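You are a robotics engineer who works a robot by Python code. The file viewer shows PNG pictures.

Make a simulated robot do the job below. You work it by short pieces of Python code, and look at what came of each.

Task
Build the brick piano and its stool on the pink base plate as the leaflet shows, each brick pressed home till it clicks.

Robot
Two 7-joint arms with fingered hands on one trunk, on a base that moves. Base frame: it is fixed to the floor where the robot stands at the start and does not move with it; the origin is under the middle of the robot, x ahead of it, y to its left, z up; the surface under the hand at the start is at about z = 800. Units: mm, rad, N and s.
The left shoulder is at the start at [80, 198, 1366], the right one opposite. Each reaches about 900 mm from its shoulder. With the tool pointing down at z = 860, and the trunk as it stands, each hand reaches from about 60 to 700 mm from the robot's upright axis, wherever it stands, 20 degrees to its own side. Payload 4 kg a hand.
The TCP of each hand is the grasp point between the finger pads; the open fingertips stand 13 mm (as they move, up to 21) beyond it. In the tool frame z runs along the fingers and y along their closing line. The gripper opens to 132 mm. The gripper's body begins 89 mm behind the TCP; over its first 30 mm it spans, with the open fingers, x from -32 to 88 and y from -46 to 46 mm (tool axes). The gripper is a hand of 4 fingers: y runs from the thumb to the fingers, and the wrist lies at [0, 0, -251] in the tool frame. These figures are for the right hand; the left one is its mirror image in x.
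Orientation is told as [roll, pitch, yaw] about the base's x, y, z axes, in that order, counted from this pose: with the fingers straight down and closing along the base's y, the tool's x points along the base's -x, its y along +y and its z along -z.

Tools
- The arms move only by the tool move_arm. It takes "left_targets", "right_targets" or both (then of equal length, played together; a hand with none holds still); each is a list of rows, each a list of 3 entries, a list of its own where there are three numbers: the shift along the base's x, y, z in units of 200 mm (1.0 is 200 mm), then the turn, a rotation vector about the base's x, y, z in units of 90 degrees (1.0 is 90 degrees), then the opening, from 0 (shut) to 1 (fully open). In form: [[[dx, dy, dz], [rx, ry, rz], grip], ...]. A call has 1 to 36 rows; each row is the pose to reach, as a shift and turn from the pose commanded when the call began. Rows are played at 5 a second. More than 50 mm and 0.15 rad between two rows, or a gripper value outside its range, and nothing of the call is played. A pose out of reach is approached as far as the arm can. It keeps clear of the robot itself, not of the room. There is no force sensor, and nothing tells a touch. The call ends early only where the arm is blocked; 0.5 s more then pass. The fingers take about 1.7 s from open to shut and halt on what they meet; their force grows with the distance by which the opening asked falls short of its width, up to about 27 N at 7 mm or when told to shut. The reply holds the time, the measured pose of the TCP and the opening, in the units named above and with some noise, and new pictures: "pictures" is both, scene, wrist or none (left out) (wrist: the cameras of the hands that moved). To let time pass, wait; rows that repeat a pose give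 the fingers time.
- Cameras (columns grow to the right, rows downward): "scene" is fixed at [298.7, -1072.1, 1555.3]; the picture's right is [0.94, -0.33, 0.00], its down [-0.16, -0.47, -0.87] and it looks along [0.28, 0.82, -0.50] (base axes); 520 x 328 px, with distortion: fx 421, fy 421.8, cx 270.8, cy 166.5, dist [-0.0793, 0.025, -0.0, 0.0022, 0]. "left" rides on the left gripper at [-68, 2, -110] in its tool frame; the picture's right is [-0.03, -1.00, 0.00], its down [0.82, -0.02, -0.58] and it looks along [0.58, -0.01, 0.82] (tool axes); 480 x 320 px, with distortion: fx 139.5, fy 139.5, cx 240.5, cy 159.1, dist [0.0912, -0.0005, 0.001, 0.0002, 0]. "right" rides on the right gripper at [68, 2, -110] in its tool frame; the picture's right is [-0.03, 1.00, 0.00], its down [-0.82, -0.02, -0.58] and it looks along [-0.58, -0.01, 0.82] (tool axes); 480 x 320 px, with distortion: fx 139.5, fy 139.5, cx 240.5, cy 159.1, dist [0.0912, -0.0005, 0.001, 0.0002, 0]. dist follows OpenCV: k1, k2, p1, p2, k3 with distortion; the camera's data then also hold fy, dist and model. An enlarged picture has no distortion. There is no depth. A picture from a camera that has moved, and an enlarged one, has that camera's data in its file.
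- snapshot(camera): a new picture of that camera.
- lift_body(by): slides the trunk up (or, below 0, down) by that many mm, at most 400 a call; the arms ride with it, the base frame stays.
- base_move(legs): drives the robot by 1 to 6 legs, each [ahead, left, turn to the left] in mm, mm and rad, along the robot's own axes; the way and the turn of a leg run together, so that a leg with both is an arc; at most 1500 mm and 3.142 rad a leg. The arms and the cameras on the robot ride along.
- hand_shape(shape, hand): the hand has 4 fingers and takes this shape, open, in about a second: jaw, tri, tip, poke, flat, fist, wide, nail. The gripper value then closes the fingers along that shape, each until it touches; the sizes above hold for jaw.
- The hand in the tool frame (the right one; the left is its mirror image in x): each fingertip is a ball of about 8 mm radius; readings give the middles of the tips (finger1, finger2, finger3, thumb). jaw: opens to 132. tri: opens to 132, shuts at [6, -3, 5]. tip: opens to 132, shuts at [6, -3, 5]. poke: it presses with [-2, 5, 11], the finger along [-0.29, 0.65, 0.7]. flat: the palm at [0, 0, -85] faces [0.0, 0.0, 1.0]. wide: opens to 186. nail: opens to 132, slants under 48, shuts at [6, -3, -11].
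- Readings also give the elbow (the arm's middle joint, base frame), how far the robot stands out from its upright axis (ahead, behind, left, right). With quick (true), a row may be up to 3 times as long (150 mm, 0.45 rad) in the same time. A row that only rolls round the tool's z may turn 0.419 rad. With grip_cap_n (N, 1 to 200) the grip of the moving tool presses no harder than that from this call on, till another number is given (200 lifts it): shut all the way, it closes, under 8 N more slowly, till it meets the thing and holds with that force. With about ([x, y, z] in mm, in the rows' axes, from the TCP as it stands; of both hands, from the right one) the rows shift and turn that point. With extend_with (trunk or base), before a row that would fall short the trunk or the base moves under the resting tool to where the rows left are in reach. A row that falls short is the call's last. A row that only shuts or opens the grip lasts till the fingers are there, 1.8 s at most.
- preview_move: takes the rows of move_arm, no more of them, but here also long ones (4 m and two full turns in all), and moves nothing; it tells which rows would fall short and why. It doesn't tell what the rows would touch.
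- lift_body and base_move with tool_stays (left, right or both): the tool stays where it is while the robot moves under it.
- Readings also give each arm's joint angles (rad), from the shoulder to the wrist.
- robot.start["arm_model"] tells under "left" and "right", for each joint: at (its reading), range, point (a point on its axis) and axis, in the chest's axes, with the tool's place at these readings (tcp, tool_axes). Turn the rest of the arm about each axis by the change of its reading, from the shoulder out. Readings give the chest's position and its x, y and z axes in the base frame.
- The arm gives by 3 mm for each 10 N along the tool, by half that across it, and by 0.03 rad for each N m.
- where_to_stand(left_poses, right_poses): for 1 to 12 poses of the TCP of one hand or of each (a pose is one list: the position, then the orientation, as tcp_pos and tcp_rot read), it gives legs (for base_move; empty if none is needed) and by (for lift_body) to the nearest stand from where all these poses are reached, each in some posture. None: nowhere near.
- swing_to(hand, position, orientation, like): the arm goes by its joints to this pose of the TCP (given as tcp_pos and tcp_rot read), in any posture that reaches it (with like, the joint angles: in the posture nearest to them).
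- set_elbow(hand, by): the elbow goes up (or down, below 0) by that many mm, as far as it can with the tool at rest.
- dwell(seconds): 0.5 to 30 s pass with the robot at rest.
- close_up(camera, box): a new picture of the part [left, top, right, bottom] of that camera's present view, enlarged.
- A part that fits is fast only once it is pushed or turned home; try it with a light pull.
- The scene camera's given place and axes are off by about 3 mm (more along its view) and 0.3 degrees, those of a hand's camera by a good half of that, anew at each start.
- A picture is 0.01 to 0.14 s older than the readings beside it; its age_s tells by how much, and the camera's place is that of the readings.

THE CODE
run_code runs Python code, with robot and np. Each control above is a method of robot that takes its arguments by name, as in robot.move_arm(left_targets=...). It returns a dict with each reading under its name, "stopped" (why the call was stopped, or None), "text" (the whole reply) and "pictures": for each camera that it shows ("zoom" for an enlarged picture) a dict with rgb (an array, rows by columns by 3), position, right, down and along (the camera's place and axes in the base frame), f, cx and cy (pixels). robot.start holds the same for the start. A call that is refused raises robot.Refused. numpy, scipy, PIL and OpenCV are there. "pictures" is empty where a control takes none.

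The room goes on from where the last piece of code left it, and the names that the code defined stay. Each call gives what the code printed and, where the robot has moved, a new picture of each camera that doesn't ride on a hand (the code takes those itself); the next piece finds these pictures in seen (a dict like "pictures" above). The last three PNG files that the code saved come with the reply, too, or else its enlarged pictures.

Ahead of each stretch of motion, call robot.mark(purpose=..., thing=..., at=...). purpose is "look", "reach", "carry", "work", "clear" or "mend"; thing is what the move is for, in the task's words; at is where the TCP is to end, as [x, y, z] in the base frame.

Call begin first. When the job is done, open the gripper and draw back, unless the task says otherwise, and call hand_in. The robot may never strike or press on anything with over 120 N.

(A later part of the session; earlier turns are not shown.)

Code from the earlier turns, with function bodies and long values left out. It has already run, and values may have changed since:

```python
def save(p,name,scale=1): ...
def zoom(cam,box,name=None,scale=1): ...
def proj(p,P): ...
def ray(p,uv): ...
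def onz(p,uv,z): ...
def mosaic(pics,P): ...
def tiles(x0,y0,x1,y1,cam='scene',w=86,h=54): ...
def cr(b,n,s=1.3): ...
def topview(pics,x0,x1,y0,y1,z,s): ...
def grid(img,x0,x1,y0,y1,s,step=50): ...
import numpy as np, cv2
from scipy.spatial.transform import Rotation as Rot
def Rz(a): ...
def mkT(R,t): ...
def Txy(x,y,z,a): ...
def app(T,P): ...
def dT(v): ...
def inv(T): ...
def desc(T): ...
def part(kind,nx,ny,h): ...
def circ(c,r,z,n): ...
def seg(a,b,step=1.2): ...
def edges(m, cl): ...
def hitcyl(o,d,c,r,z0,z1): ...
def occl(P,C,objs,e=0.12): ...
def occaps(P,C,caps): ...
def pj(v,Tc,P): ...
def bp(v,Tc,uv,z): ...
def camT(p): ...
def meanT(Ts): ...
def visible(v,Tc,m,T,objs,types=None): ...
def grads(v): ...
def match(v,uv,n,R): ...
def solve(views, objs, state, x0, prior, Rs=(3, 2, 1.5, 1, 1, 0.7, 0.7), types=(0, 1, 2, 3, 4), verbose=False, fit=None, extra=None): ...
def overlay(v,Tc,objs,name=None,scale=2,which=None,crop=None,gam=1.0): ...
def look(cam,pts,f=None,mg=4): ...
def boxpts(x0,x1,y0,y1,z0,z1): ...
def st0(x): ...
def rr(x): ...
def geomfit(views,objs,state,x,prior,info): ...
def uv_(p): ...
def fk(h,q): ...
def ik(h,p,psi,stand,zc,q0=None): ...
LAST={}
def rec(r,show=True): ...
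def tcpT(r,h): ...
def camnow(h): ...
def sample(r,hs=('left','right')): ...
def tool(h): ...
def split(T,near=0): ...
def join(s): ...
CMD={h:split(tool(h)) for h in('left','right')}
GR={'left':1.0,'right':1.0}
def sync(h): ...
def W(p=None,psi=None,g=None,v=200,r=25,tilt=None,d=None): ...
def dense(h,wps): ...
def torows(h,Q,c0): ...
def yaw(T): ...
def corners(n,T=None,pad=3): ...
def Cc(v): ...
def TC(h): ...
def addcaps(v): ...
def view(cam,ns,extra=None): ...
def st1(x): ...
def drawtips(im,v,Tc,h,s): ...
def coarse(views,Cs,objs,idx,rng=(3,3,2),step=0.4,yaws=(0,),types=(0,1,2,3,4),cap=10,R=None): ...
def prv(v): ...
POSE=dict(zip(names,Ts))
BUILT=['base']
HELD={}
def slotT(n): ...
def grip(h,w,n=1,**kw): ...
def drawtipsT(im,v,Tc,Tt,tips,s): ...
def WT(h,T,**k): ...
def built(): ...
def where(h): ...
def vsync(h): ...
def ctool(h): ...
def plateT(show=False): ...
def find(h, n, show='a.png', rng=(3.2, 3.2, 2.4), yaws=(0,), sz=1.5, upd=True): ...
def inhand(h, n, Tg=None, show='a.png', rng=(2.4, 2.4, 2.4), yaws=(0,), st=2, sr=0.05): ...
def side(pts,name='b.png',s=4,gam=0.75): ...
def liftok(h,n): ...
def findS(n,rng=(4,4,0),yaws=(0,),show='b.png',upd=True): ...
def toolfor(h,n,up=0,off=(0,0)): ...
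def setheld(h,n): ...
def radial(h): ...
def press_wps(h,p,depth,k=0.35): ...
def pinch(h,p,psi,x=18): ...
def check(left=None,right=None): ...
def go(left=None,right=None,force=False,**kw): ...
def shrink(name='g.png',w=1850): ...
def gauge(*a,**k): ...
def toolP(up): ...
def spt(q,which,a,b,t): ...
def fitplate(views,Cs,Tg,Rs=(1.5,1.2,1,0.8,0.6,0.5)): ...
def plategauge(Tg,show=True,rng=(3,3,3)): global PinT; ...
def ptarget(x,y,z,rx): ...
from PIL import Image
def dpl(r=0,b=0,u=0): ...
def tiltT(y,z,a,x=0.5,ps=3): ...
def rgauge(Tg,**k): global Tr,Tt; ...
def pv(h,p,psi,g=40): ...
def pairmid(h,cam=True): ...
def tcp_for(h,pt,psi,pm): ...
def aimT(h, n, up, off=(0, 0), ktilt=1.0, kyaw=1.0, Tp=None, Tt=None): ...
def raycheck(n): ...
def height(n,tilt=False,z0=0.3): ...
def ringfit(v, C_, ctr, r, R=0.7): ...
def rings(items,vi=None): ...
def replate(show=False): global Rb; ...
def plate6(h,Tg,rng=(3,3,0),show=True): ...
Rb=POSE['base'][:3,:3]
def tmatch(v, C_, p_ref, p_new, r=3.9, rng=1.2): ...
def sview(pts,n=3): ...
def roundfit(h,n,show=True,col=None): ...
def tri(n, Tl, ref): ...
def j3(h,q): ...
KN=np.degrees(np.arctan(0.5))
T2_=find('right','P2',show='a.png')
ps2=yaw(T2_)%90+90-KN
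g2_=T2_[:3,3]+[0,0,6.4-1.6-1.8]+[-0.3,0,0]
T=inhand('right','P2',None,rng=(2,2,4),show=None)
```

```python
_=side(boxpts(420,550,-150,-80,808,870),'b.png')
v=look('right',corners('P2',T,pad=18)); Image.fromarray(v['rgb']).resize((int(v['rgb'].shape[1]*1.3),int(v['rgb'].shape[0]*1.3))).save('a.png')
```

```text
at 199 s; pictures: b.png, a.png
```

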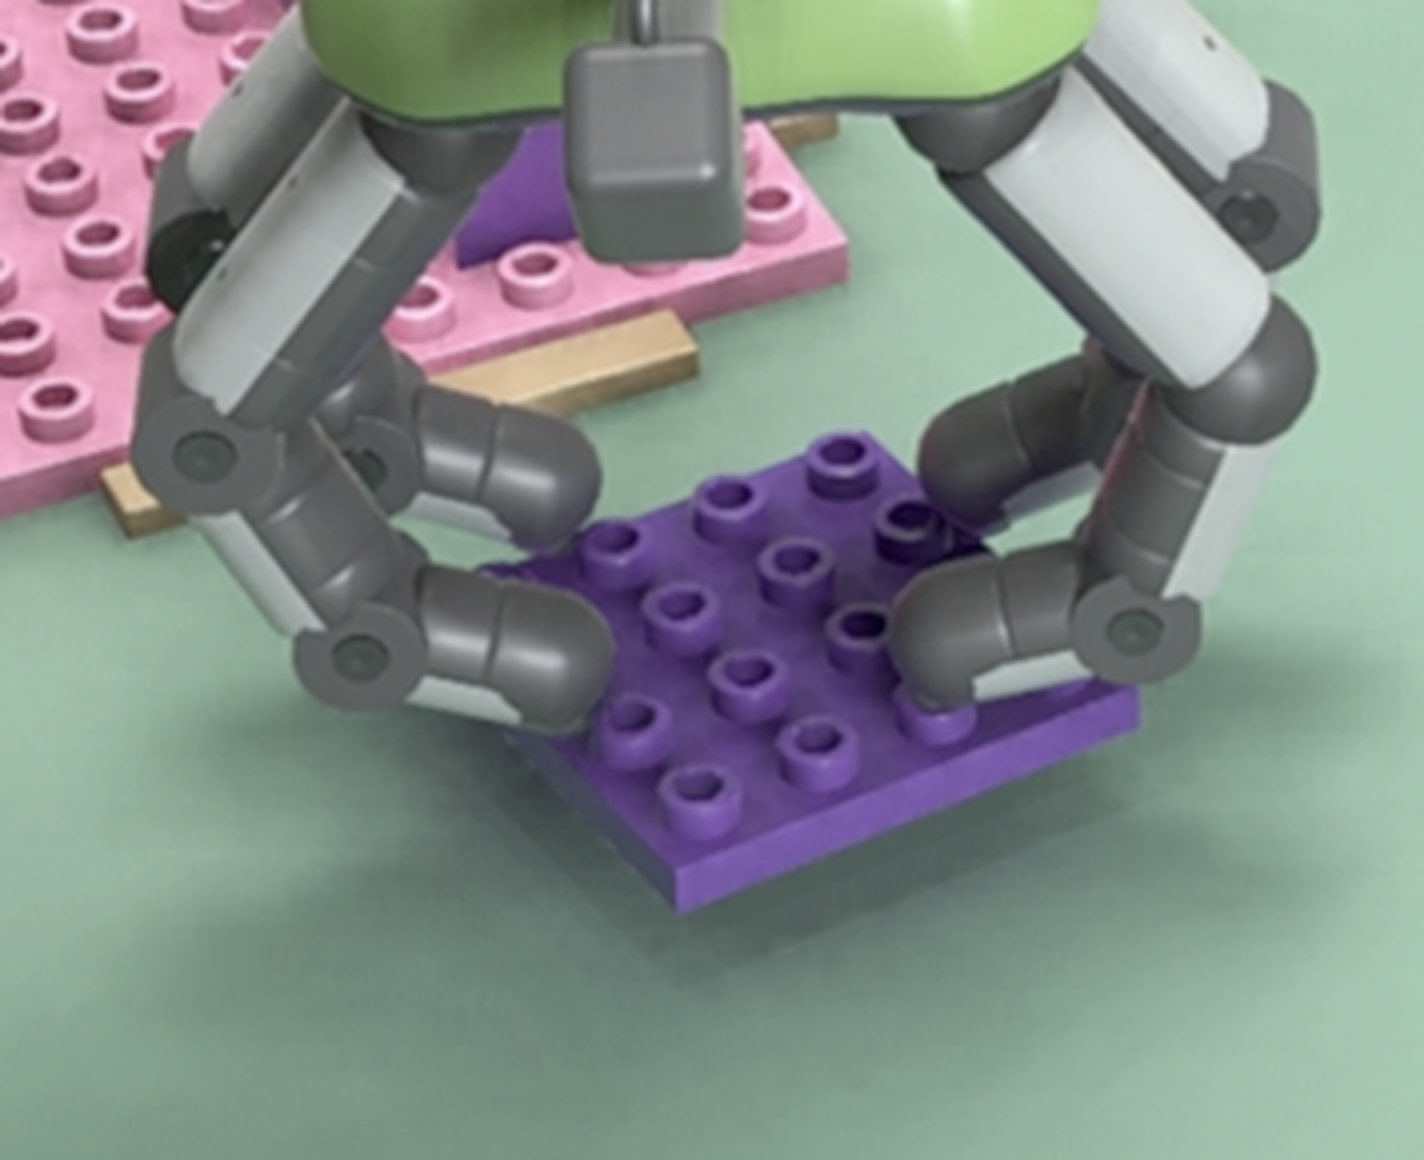

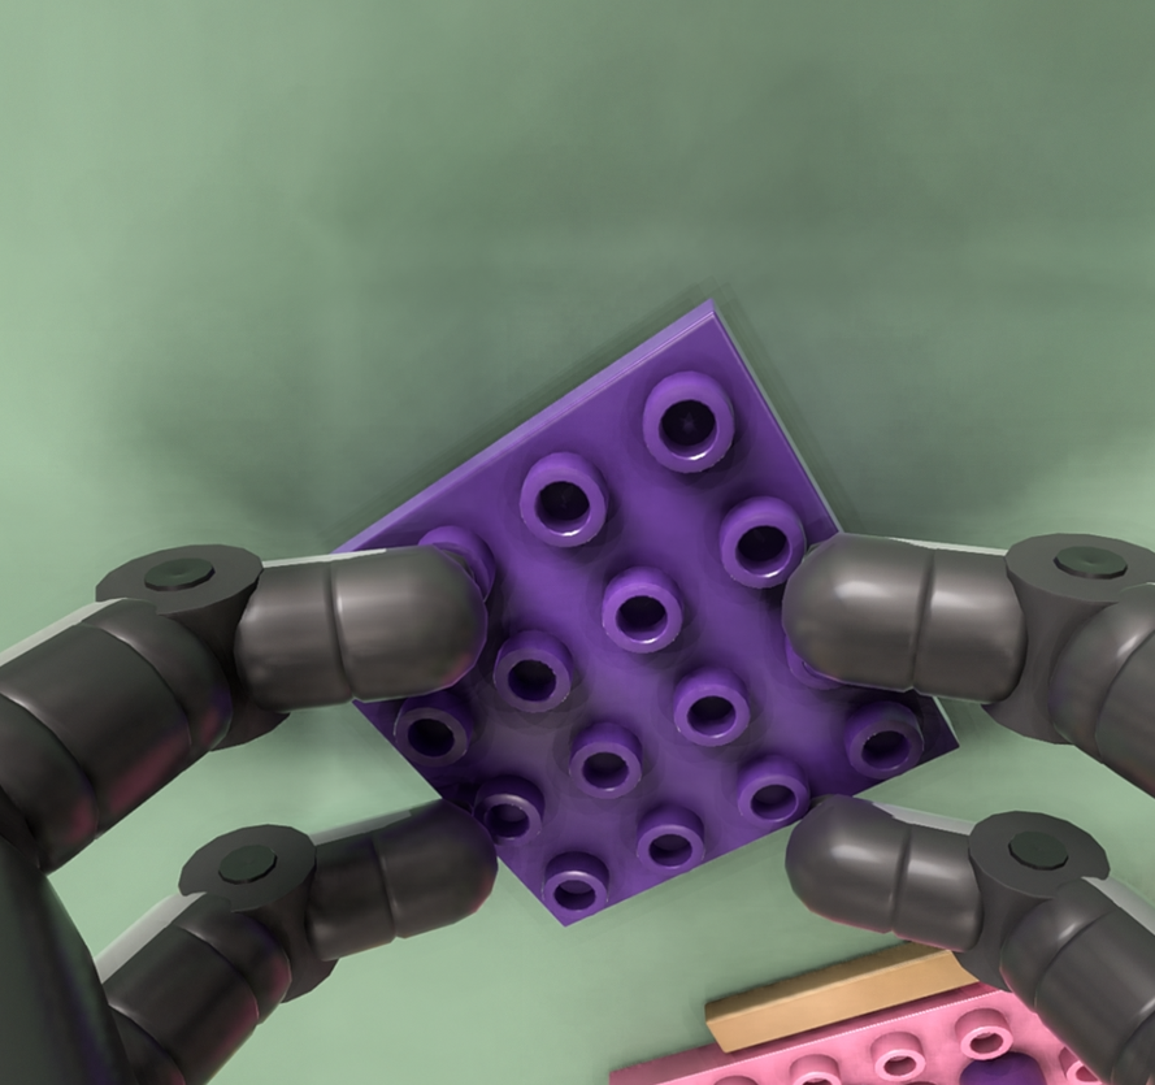

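```python
T0=tool('right')@HELD['right'][1]
for dz in (0,):
    T=inhand('right','P2',ctool('right')@HELD['right'][1]@Txy(0,0,1.5,0),rng=(3,3,3),yaws=(-2,0,2,4,6),sr=0.1)
Tt=tool('right')
for f in LAST['right_fingertips']: print(np.round(app(inv(T)@Tt,np.array(f)),1))
```

```text
view 0 obj 0 n 527 / 541 med 0.18 px (0.03 mm)
held P2 in tool p=[-2.21 -2.26 -6.08] rpy=[-1.20 0.65 -148.57] sd [0.08 0.06 0.15] [0.21 0.21 0.09] score 0.79
[  0.  -31.3  17.2]
[-31.7 -13.7  15.8]
[-4.2 30.9 16.6]
[25.1 10.3 18.6]
at 199 s; pictures: a.png
```

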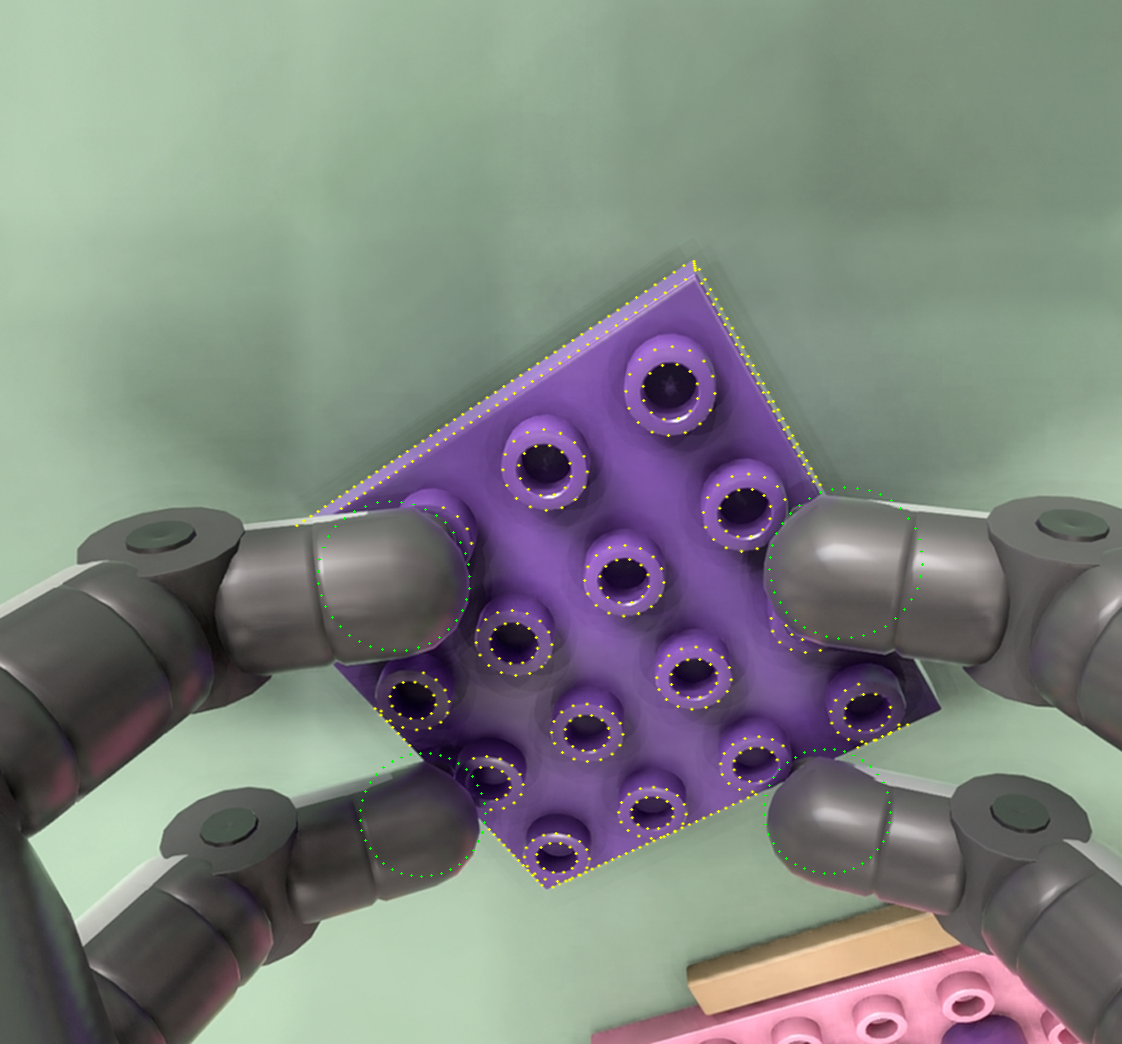

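```python
sync('right')
T1=toolfor('right','P2',up=8.5); print(split(T1,CMD['right'][5]))
mid=CMD['right'][:3]+[-6,36,26]
go(right=[W(CMD['right'][:3]+[-1,6,16],v=70,r=10),W(mid,psi=np.degrees(split(T1,CMD['right'][5])[5]),v=90)])
T=inhand('right','P2',None,rng=(2,2,2),yaws=(-2,0,2,4),sr=0.1); print(LAST['right_fingertips'],LAST['right_width'])
```

```text
[465.49239315  24.83310906 848.10784237  -0.00834662  -0.02223613   1.1582378 ]
right t=200.5 rows 4 at [479.71 -77.62 852.33] psi 66.41 tilt [0.07 0.09] | err [-1.49 -0.29 -1.1 ] mm [0.16 0.18 0.05] deg | w 36.4 elbow [212.7, -207.2, 1019.0]
 view 0 obj 0 n 514 / 527 med 0.20 px (0.03 mm)
held P2 in tool p=[-2.18 -2.30 -6.04] rpy=[-1.19 0.67 -148.49] sd [0.08 0.07 0.16] [0.23 0.22 0.09] score 0.90
[[17.8, 22.7, -12.4], [-17.7, 25.6, -10.4], [-17.5, -26.8, -9.9], [18.2, -24.6, -12.0]] 36.4
at 201 s; pictures: scene, a.png
```

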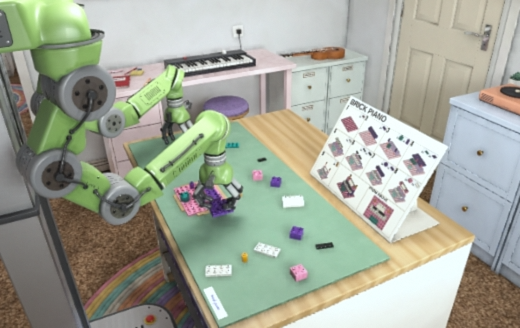

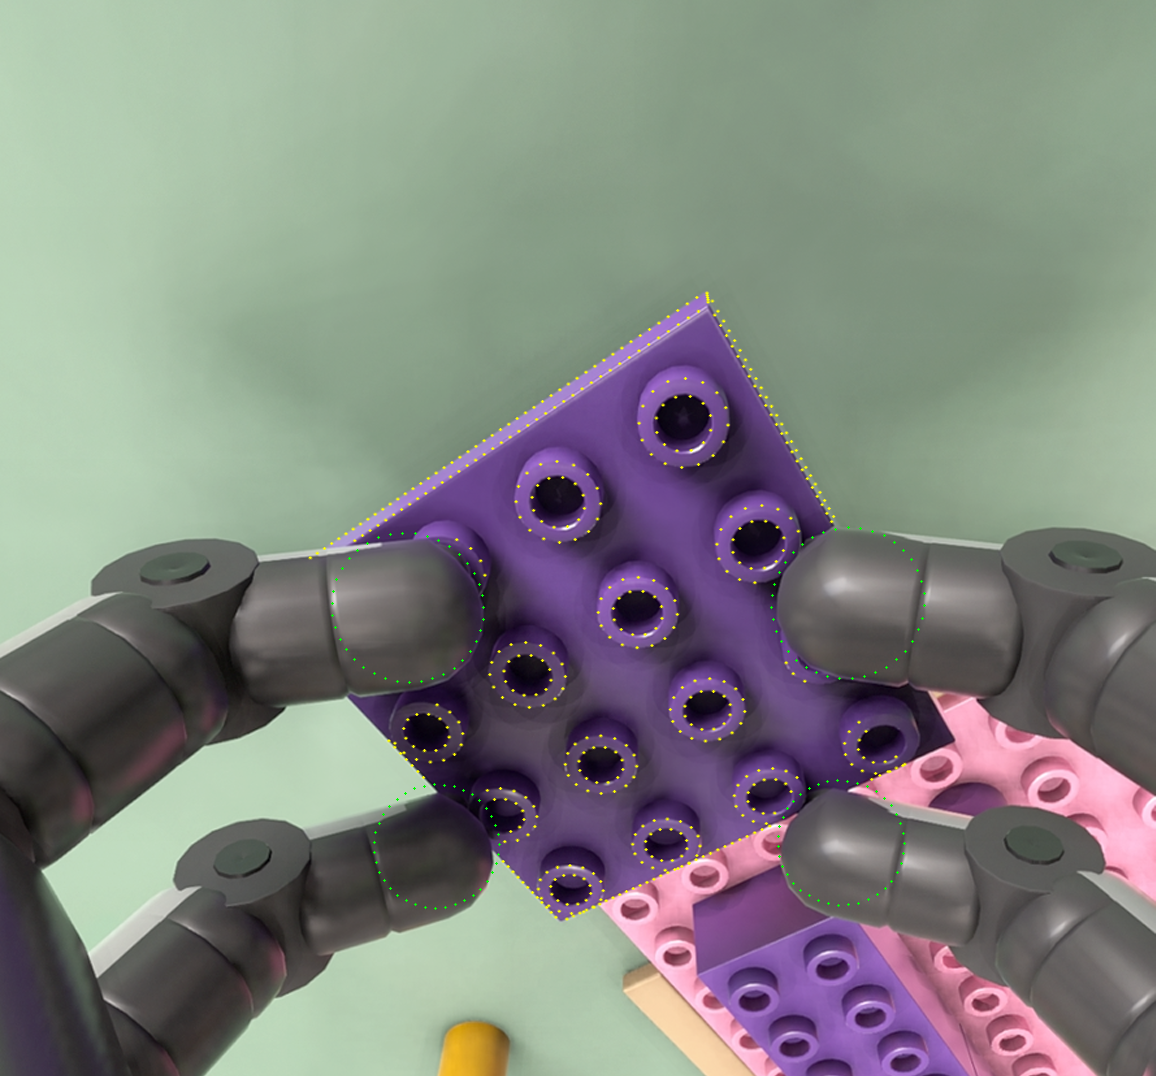

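```python
sync('right'); T1=toolfor('right','P2',up=7.5)
go(right=[WT('right',Txy(0,-10,7,0)@T1,v=110,r=6),WT('right',T1,v=30)])
E=gauge('right','P2',sr=0.03,rng=(1.6,1.6,1.6),pad=30,rngc=(2.8,2.8,2.4))
```

```text
right t=202.4 rows 7 at [466.93  23.9  847.99] psi 66.27 tilt [-0.4  -1.35] | err [ 1.48 -0.93  0.92] mm [ 0.1  -0.08 -0.02] deg | w 35.1 elbow [242.8, -174.5, 1009.7]
GAUGE P2 off slot (right,back,up): p=[0.80 -1.10 8.86] rpy=[-0.01 0.30 0.19] sd [0.09 0.08 0.13] [0.21 0.19 0.1 ] score 0.87
    [('right', 520, 532, 0.05), ('scene', 420, 509, 0.2)] scene shift [-0.02 -0.25 -0.  ]
    vision - cmd [-0.76 -1.11  1.75] [0.09 0.01 0.09]
    in tool p=[-2.12 -2.02 -6.42] rpy=[-1.20 0.88 -148.40]
at 202 s; pictures: scene, g.png
```

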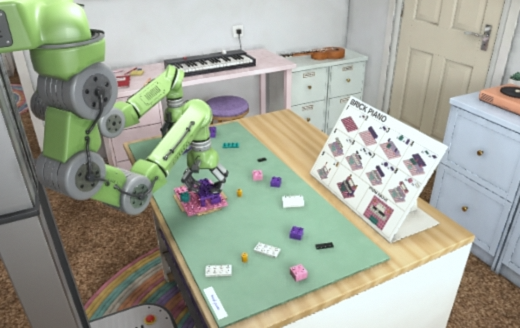

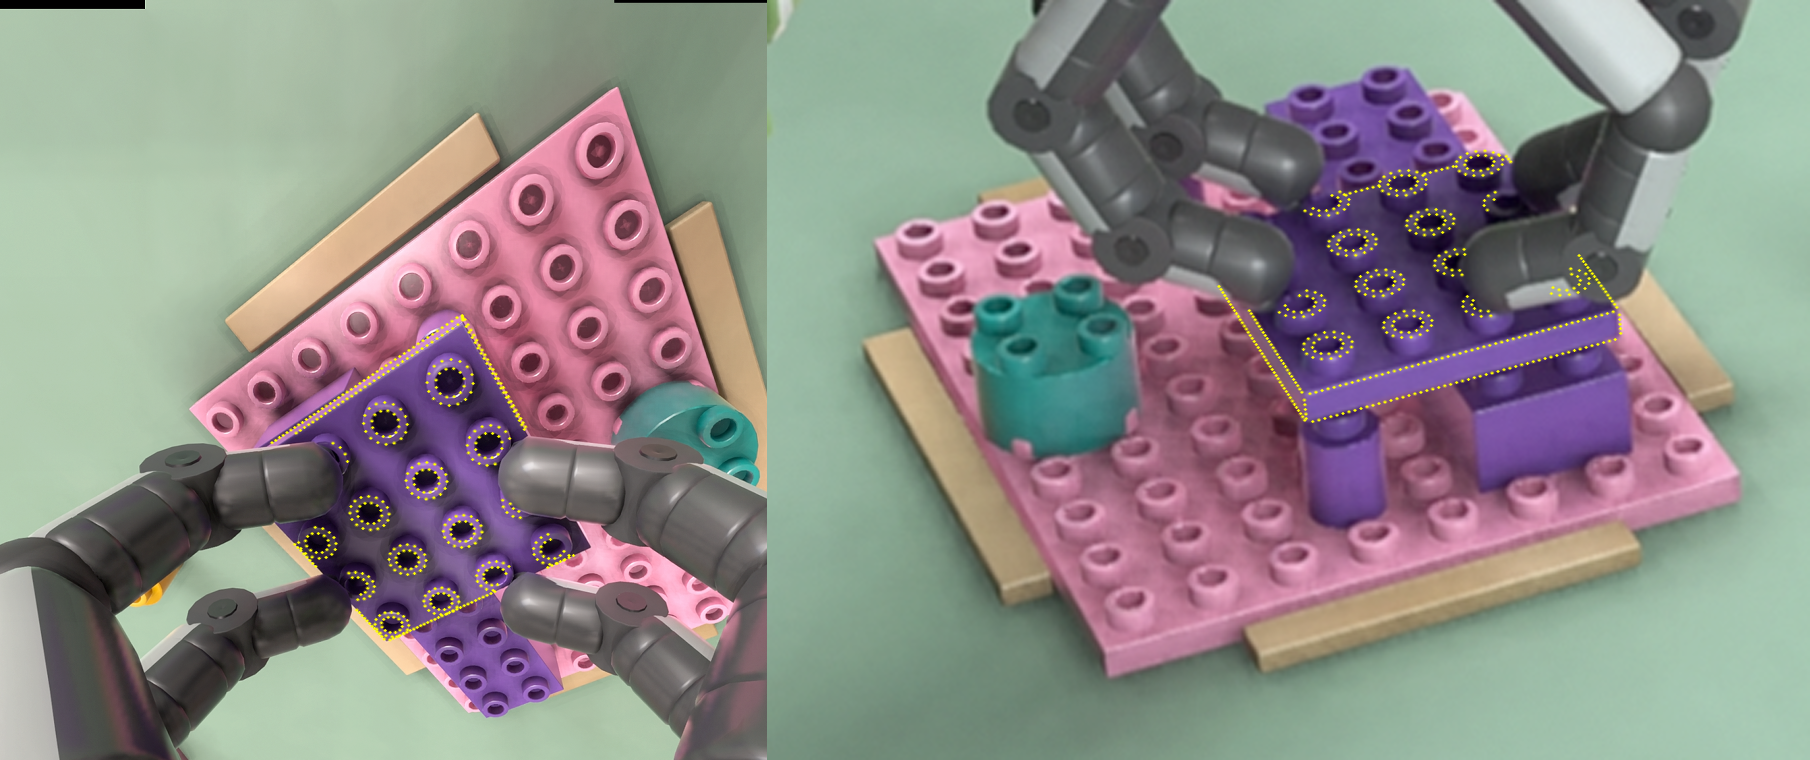

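```python
T1=aimT('right','P2',5.2,off=(0.15,-0.3))
go(right=[WT('right',T1,v=15)])
E=gauge('right','P2',sr=0.03,rng=(1.2,1.2,1.2),pad=30,show=False)
Image.new('RGB',(8,8)).save('n.png')
```

```text
right t=203.3 rows 2 at [467.    25.62 844.6 ] psi 65.91 tilt [-0.87 -1.5 ] | err [ 1.6   1.12 -0.55] mm [-0.16 -0.19 -0.28] deg | w 35.1 elbow [243.3, -172.1, 1010.3]
GAUGE P2 off slot (right,back,up): p=[0.69 0.54 5.25] rpy=[0.21 -0.24 -0.20] sd [0.09 0.08 0.13] [0.21 0.19 0.1 ] score 0.87
    [('right', 514, 530, 0.05), ('scene', 417, 509, 0.2)] scene shift [ 0.02 -0.18 -0.  ]
    vision - cmd [ 0.88 -0.41  0.07] [-0.24 -0.22 -0.21]
    in tool p=[-2.10 -2.01 -6.46] rpy=[-1.18 0.90 -148.39]
at 203 s; pictures: scene, n.png
```

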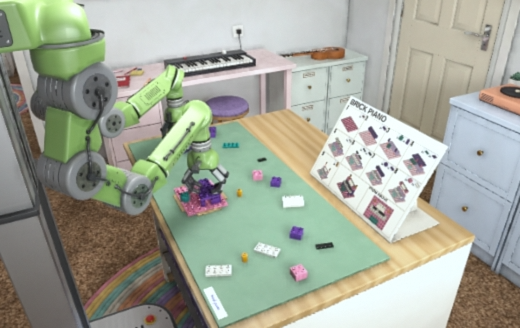

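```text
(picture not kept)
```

```python
robot.mark(purpose='work',thing='purple 4x4 plate (right)',at=list(aimT('right','P2',0)[:3,3]))
T1=aimT('right','P2',4.8,off=(0.05,0.0),ktilt=0.7,kyaw=0.7); T2=aimT('right','P2',2.4,off=(0.05,-0.1),ktilt=0.7,kyaw=0.7)
go(right=[WT('right',T1,v=5,r=0.2),WT('right',T2,v=10)])
E=gauge('right','P2',sr=0.03,rng=(1.2,1.2,1.2),pad=30,store=False)
```

```text
right t=204.1 rows 3 at [464.94  25.19 842.24] psi 65.94 tilt [-0.79 -1.43] | err [-0.63  0.57 -0.14] mm [ 0.   -0.07 -0.18] deg | w 35.4 elbow [238.4, -173.7, 1006.4]
GAUGE P2 off slot (right,back,up): p=[-0.07 0.05 3.42] rpy=[0.08 -0.26 -0.07] sd [0.09 0.07 0.13] [0.21 0.2  0.1 ] score 0.85
    [('right', 511, 530, 0.06), ('scene', 421, 491, 0.24)] scene shift [-0.05  0.01 -0.  ]
    vision - cmd [0.15 0.14 0.81] [-0.05 -0.07 -0.1 ]
    in tool p=[-2.11 -2.00 -6.25] rpy=[-1.23 0.78 -148.30]
at 204 s; pictures: scene, g.png
```

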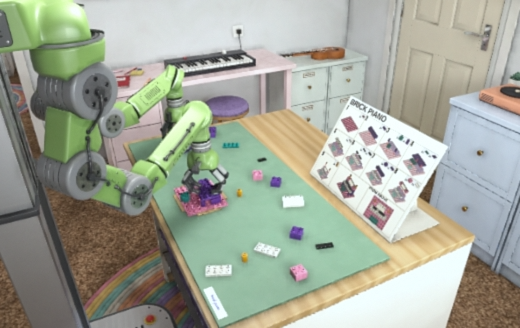

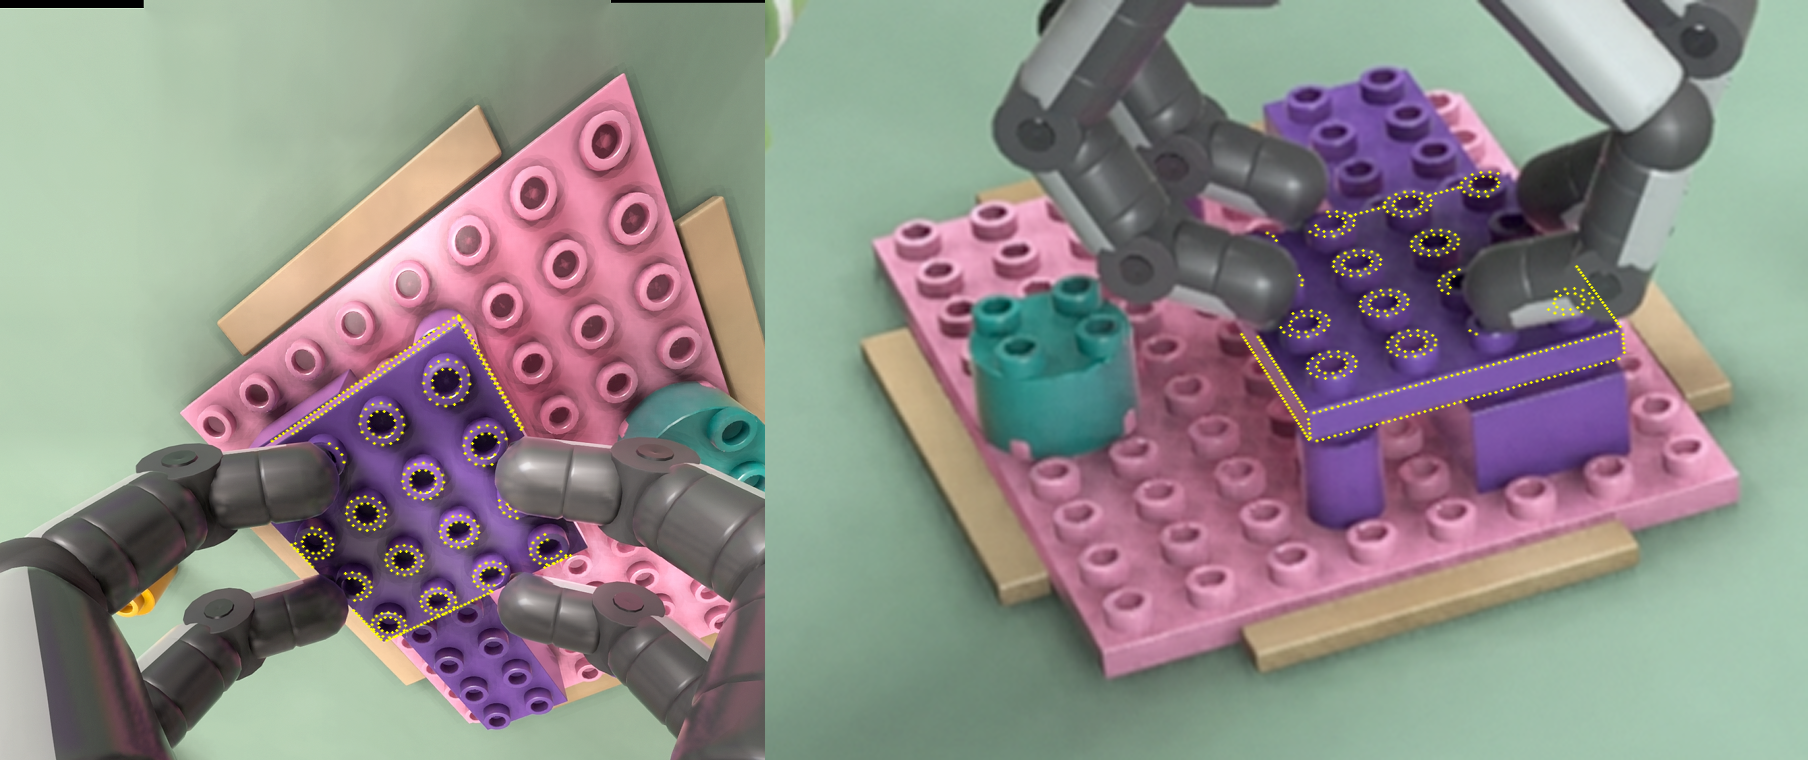

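```python
def pressT(h,T0,depth,k=0.3,lean=(0,0),about=None):
    # lean: degrees toward (right, back) of the plate
    c=T0[:3,3] if about is None else about
    R=Rot.from_rotvec(Rb@np.radians([-lean[1],lean[0],0])).as_matrix()
    return mkT(R,c+[0,0,-depth]-k*depth*radial(h))@Txy(*(-c),0)@T0
Tp0=ctool('right').copy()
go(right=[WT('right',pressT('right',Tp0,12,k=0.22,lean=(0,2.5)),v=22)])
E=gauge('right','P2',slotT('P2')@Txy(0,0,1.5,0),sr=0.04,rng=(0.8,0.8,2),pad=30,store=False); print(LAST['right_fingertips'])
```

```text
right t=205.0 rows 3 at [465.44  25.17 840.22] psi 66.11 tilt [-1.15  0.72] | err [1.85 2.3  9.84] mm [-0.02 -0.4  -0.03] deg | w 36.7 elbow [247.1, -167.9, 1009.0]
GAUGE P2 off slot (right,back,up): p=[-0.22 0.13 1.40] rpy=[1.30 0.68 -0.00] sd [0.08 0.07 0.13] [0.23 0.2  0.1 ] score 0.79
    [('right', 513, 533, 0.05), ('scene', 422, 516, 0.24)] scene shift [ 0.42  0.69 -0.  ]
    vision - cmd [2.49 1.43 9.42] [ 0.09 -0.36 -0.34]
    in tool p=[-1.57 -1.69 -4.85] rpy=[2.20 1.62 -147.99]
[[17.8, 24.6, -12.0], [-18.3, 26.9, -11.4], [-18.1, -27.4, -11.0], [19.0, -23.5, -12.6]]
at 205 s; pictures: scene, g.png
```

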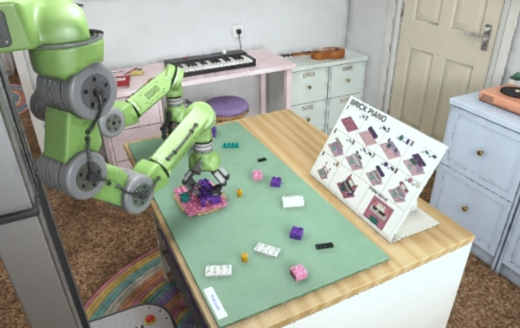

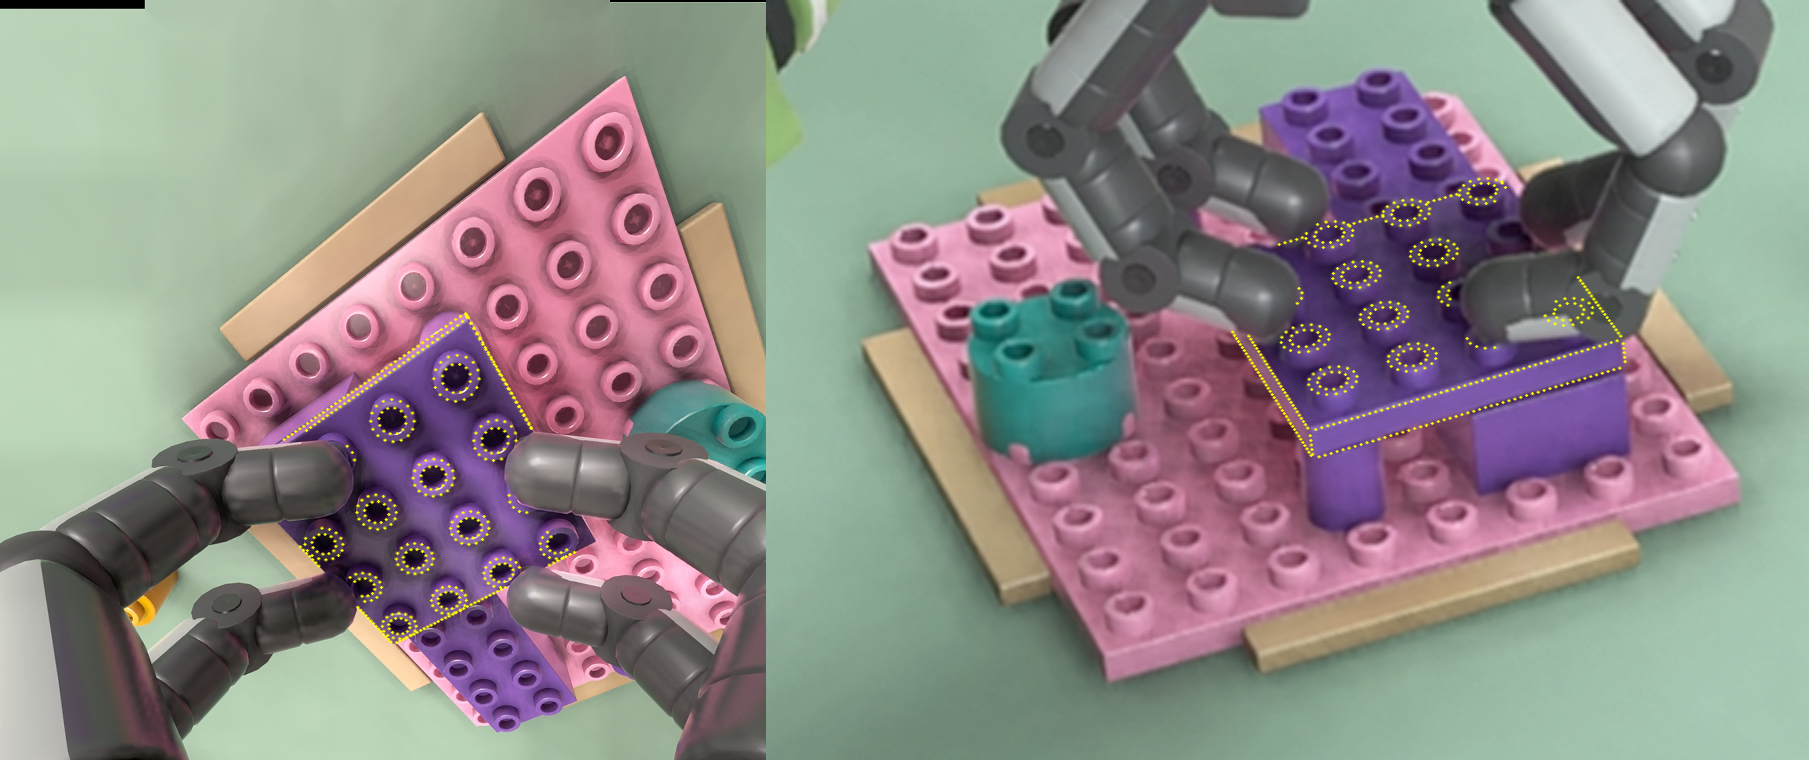

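```python
go(right=[WT('right',pressT('right',Tp0,19.5,k=0.24,lean=(-1.5,4.5)),v=22)])
E=gauge('right','P2',slotT('P2')@Txy(0,0,0.5,0),sr=0.04,rng=(0.8,0.8,1.2),pad=30,store=False); print(LAST['right_fingertips'])
```

```text
right t=205.6 rows 2 at [466.56  23.48 836.53] psi 66.12 tilt [-2.53  1.98] | err [ 4.51  1.95 13.65] mm [ 0.37 -0.91 -0.06] deg | w 37.3 elbow [248.5, -163.3, 1015.1]
GAUGE P2 off slot (right,back,up): p=[-0.19 0.07 -0.15] rpy=[0.13 -0.04 -0.07] sd [0.08 0.07 0.13] [0.22 0.2  0.1 ] score 0.80
    [('right', 514, 531, 0.06), ('scene', 406, 486, 0.23)] scene shift [ 0.42  0.79 -0.  ]
    vision - cmd [ 3.93  2.83 14.71] [ 0.42 -0.84 -0.35]
    in tool p=[-1.52 -1.80 -4.22] rpy=[2.50 2.13 -148.05]
[[17.8, 24.6, -12.0], [-18.3, 26.9, -11.4], [-18.9, -28.0, -12.6], [18.7, -24.4, -13.7]]
at 206 s; pictures: scene, g.png
```

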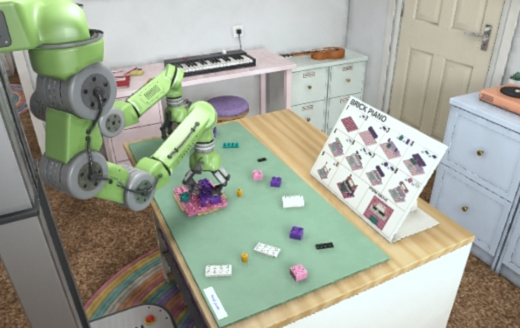

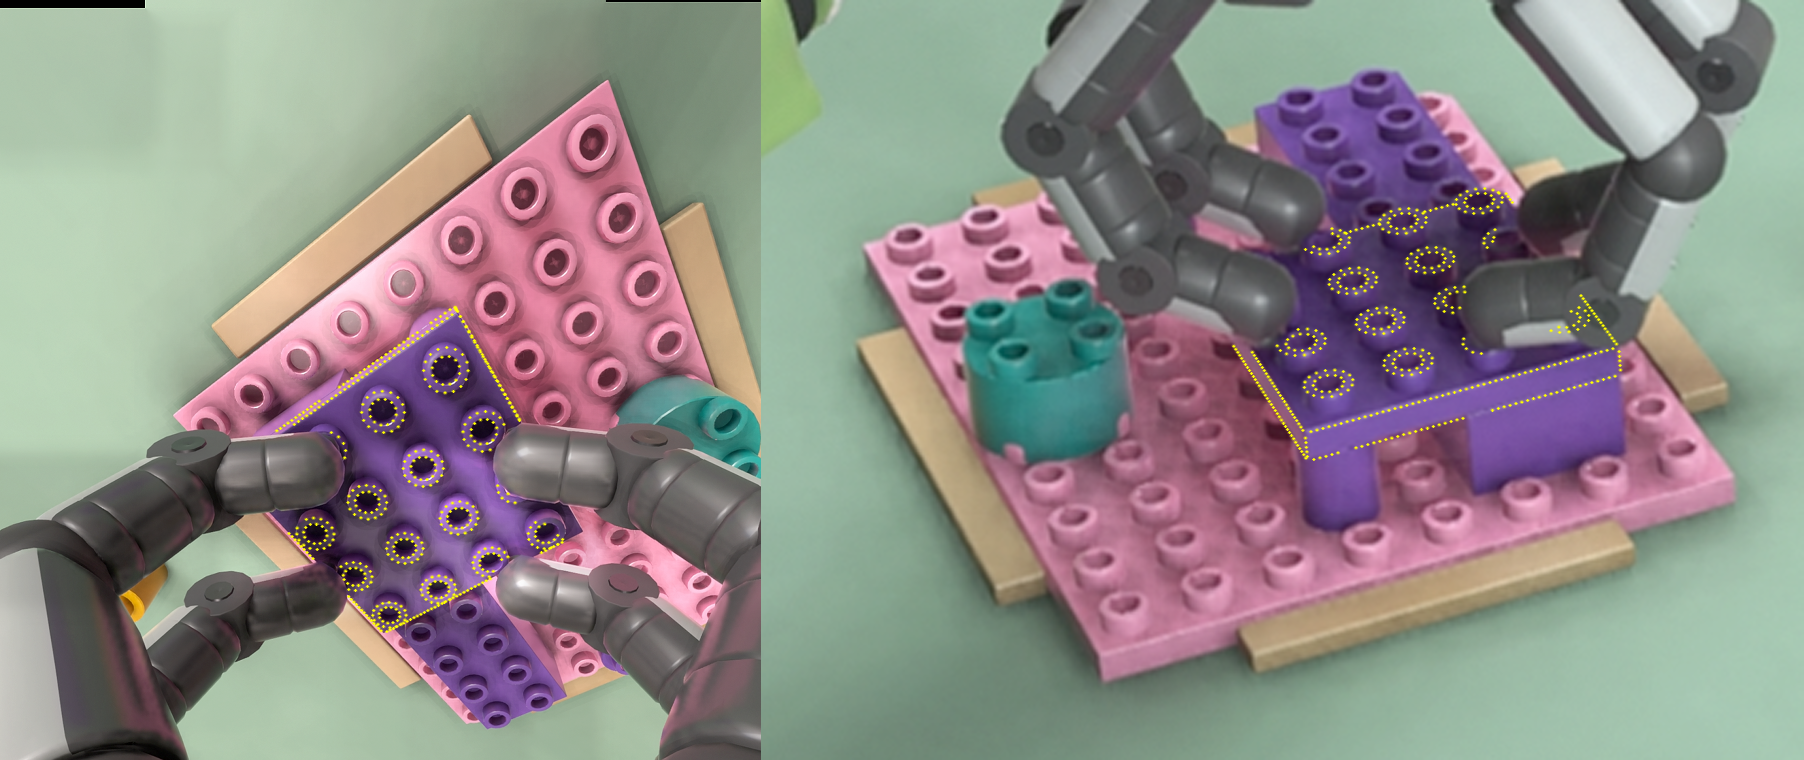

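```python
def release(h,g,up=8,dz=1.5,tilt=None,n=None):
    s=vsync(h)
    go(**{h:[W(s[:3]+[0,0,dz],tilt=s[3:5] if tilt is None else tilt,v=45)]})
    r=rec(robot.move_arm(**{h+'_targets':[[[0,0,0],[0,0,0],g/132]]},grip_cap_n=200)); GR[h]=g/132; print(r[h+'_fingertips'])
    if up: go(**{h:[W(d=[0,0,up],v=40)]})
robot.mark(purpose='clear',thing='purple 4x4 plate (right)',at=list(tool('right')[:3,3]+[0,0,12]))
release('right',41.5,up=10,tilt=split(Tp0)[3:5]*0.3)
BUILT.append('P2'); replate()
E=gauge('right','P2',slotT('P2'),sr=0.03,rng=(0.8,0.8,0.8),pad=30,rngc=(2.8,2.8,4))
```

```text
vision - cmd [ 3.93  2.83 14.71] [ 0.42 -0.84 -0.35]
right t=206.7 rows 3 at [467.12  25.75 839.14] psi 66.12 tilt [-0.54 -0.42] | err [1.13 1.4  0.05] mm [-0.3  -0.02 -0.05] deg | w 36.1 elbow [242.2, -174.1, 1008.7]
[[17.5, 30.1, -10.3], [-18.4, 28.5, -9.9], [-17.7, -29.0, -10.5], [19.0, -29.2, -11.4]]
right t=208.9 rows 2 at [466.76  25.54 849.5 ] psi 66.13 tilt [-0.55 -0.19] | err [0.77 1.18 0.41] mm [-0.32  0.22 -0.05] deg | w 41.3 elbow [244.0, -174.5, 1016.0]
plate moved [ 0.64 -0.19] deg 0.23 score 0.84 vs home p=[-0.53 0.86 0.00] rpy=[0.00 0.00 -0.14]
GAUGE P2 off slot (right,back,up): p=[-0.14 0.02 -0.05] rpy=[-0.04 -0.07 -0.04] sd [0.09 0.07 0.13] [0.2  0.19 0.1 ] score 0.83
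    [('right', 613, 643, 0.06), ('scene', 516, 620, 0.21)] scene shift [-0.01  0.06 -0.  ]
    vision - cmd [-0.01  0.31  0.53] [-0.19  0.27  0.05]
    in tool p=[-1.82 -2.49 -16.11] rpy=[-0.11 0.38 -148.24]
at 209 s; pictures: scene, g.png
```

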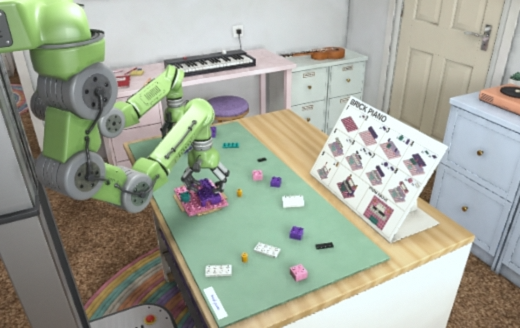

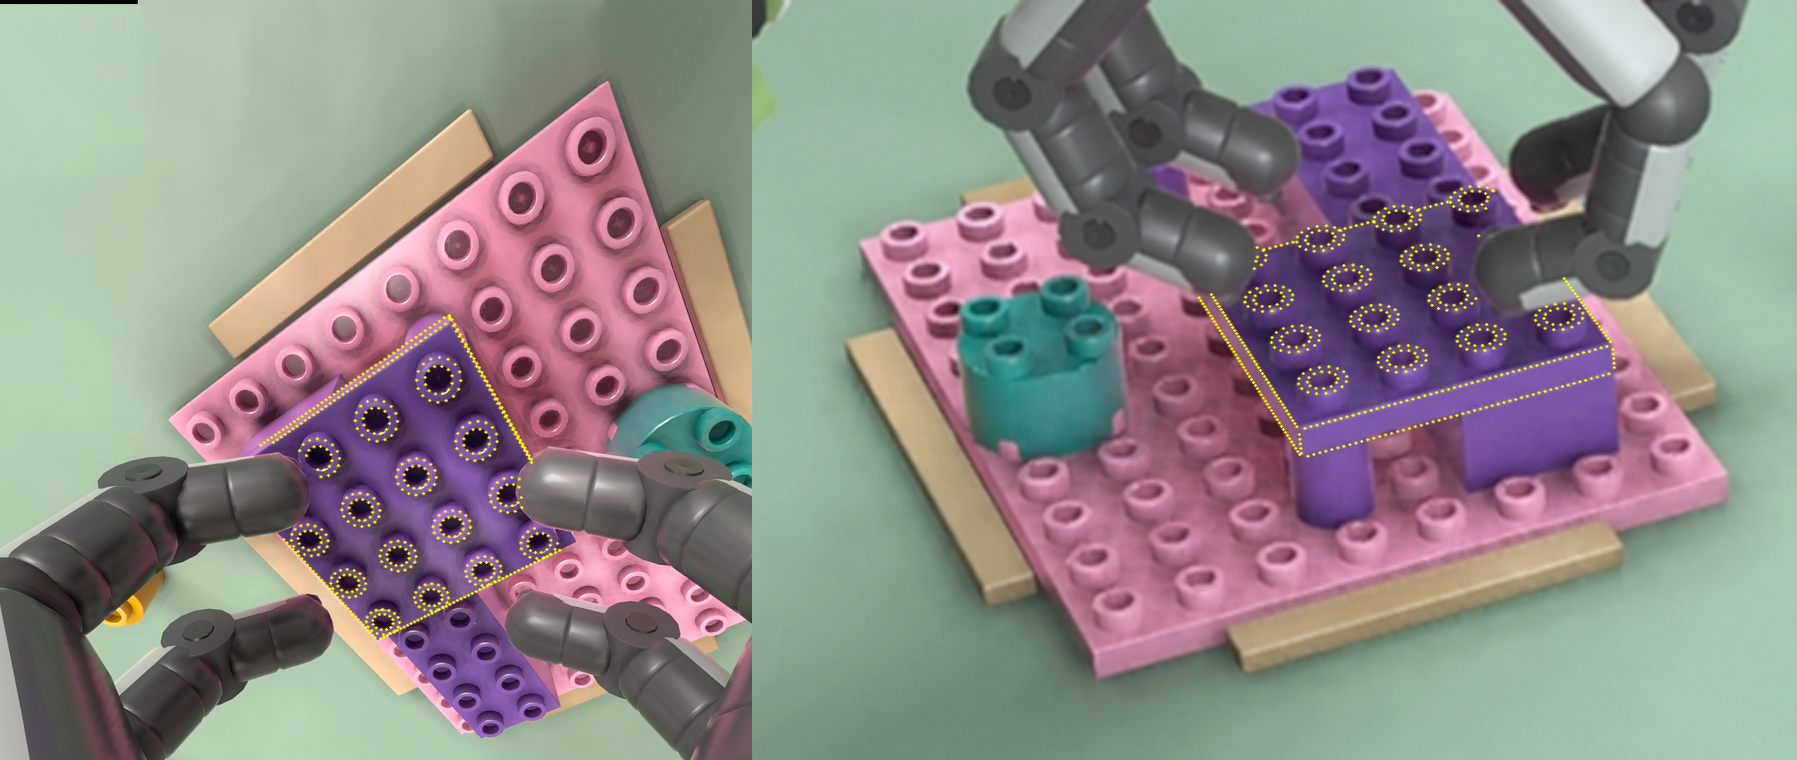

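```python
r=rec(robot.hand_shape(shape='nail',hand='left')); GR['left']=1.0; sync('left')
ps1=yaw(POSE['P1'])%90-KN; h1=POSE['P1'][:3,3]+[0,0,19]
robot.mark(purpose='reach',thing='purple 4x4 plate (left)',at=list(h1))
LW=[W(h1+[0,0,13],psi=ps1,g=46,tilt=[0,0],v=40,r=2),W(h1,g=45,v=30)]
RW=[W(CMD['right'][:3]+[6,-18,30],v=140,r=20,tilt=[0,0]),W([560,-240,900],psi=134,g=44,v=230)]
r=go(left=LW,right=RW,grip_cap_n=200)
T1_=find('left','P1',show='a.png'); print(LAST['left_fingertips'],LAST['left_width'],LAST['left_joint angles'],j3('left',LAST['left_joint angles']))
```

```text
left t=212.8 rows 12 at [436.26 402.4  830.45] psi 16.44 tilt [0.09 0.33] | err [-0.2  -1.75  3.46] mm [0.09 0.33 0.13] deg | w 42.3 elbow [190.9, 216.7, 1049.3]
right t=212.8 rows 12 at [ 558.71 -238.83  901.21] psi 133.90 tilt [0.54 0.4 ] | err [-1.29  1.17  1.21] mm [ 0.54  0.4  -0.1 ] deg | w 42.1 elbow [261.1, -221.0, 1074.6]
 view 0 obj 0 n 642 / 678 med 0.33 px (0.06 mm)
found P1 p=[435.60 404.38 805.55] rpy=[0.00 0.00 -137.02] vs map [-0.86  0.23 -2.43] cmd-rep [ 0.2   1.75 -3.46] sd [0.08 0.05 0.15 0.  ] score 0.87
[[-17.5, 30.1, -11.5], [17.8, 30.2, -11.3], [18.1, -30.5, -11.2], [-18.7, -30.4, -9.9]] 42.3 [0.513, -0.487, 1.311, 0.946, 2.353, 2.215, -2.724] [  9. 166.]
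at 213 s; pictures: scene, a.png
```

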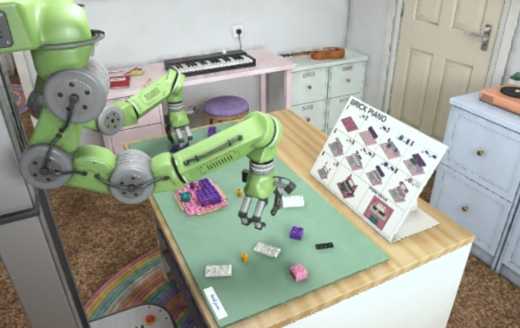

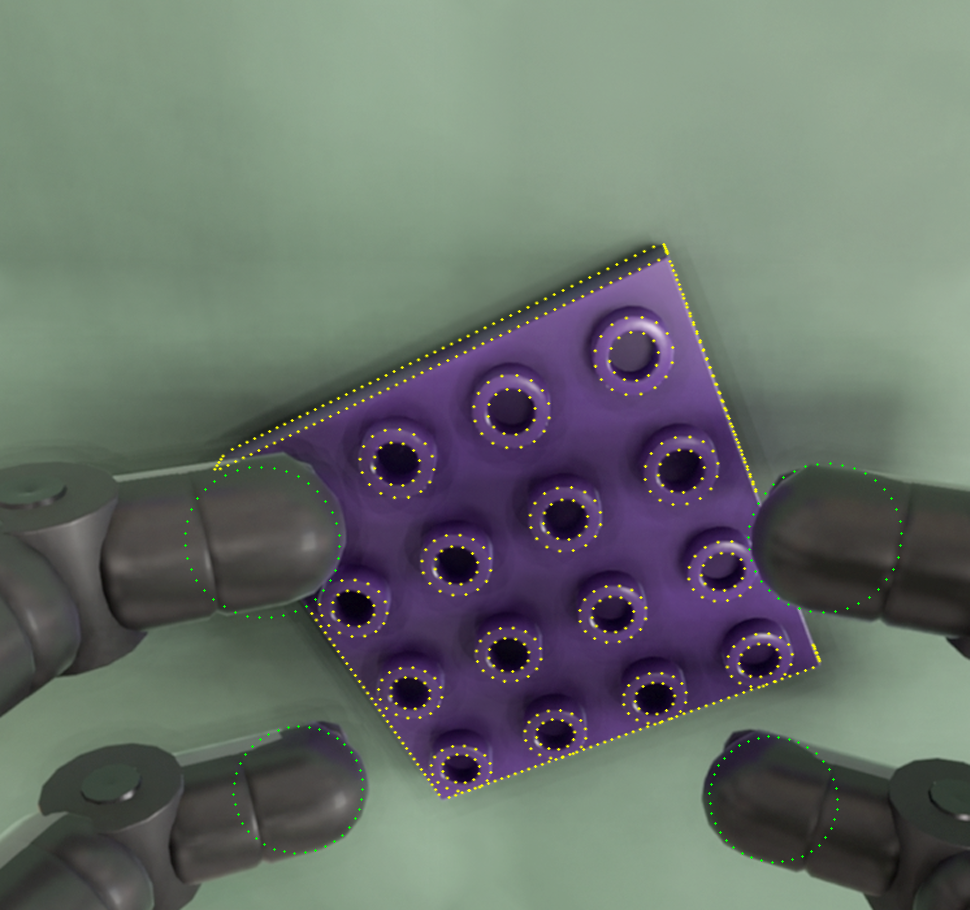

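```python
ps1=yaw(T1_)%90-KN; g1_=T1_[:3,3]+[0,0,6.4-1.6-2.2]+[-0.3,-0.2,0]
go(left=[W(g1_+[0,0,9],psi=ps1,tilt=CMD['left'][3:5]*0,g=41.5,v=30,r=1),W(g1_,v=20)])
print(LAST['left_fingertips'])
T=inhand('left','P1',T1_@Txy(0,0,-2,0),rng=(2,2,2.4),show='b.png')
def tipsin(h,T):
    Tt=tool(h); print([list(np.round(app(inv(T)@Tt,np.array(f)),1)) for f in LAST[h+'_fingertips']])
np.set_printoptions(legacy='1.25') if False else None
def tipsin(h):
    print('tips in part',np.round([app(inv(HELD[h][1]),np.array(f,float)) for f in LAST[h+'_fingertips']],1).tolist())
tipsin('left')
```

```text
left t=213.8 rows 4 at [435.73 402.51 815.75] psi 16.38 tilt [ 0.43 -0.08] | err [ 0.43 -1.67  7.6 ] mm [ 0.43 -0.08 -0.03] deg | w 42.4 elbow [192.2, 213.4, 1047.7]
[[-17.1, 28.0, -12.0], [17.6, 28.5, -11.0], [17.4, -29.1, -11.5], [-19.1, -28.9, -10.9]]
 view 0 obj 0 n 561 / 577 med 0.38 px (0.06 mm)
held P1 in tool p=[-0.32 -0.17 -7.29] rpy=[0.08 -0.37 -153.62] sd [0.12 0.07 0.17] [0.22 0.21 0.1 ] score 0.87
tips in part [[-28.0, -17.5, 19.5], [2.9, -33.3, 18.3], [28.3, 18.4, 18.6], [-4.5, 34.4, 18.2]]
at 214 s; pictures: scene, b.png
```

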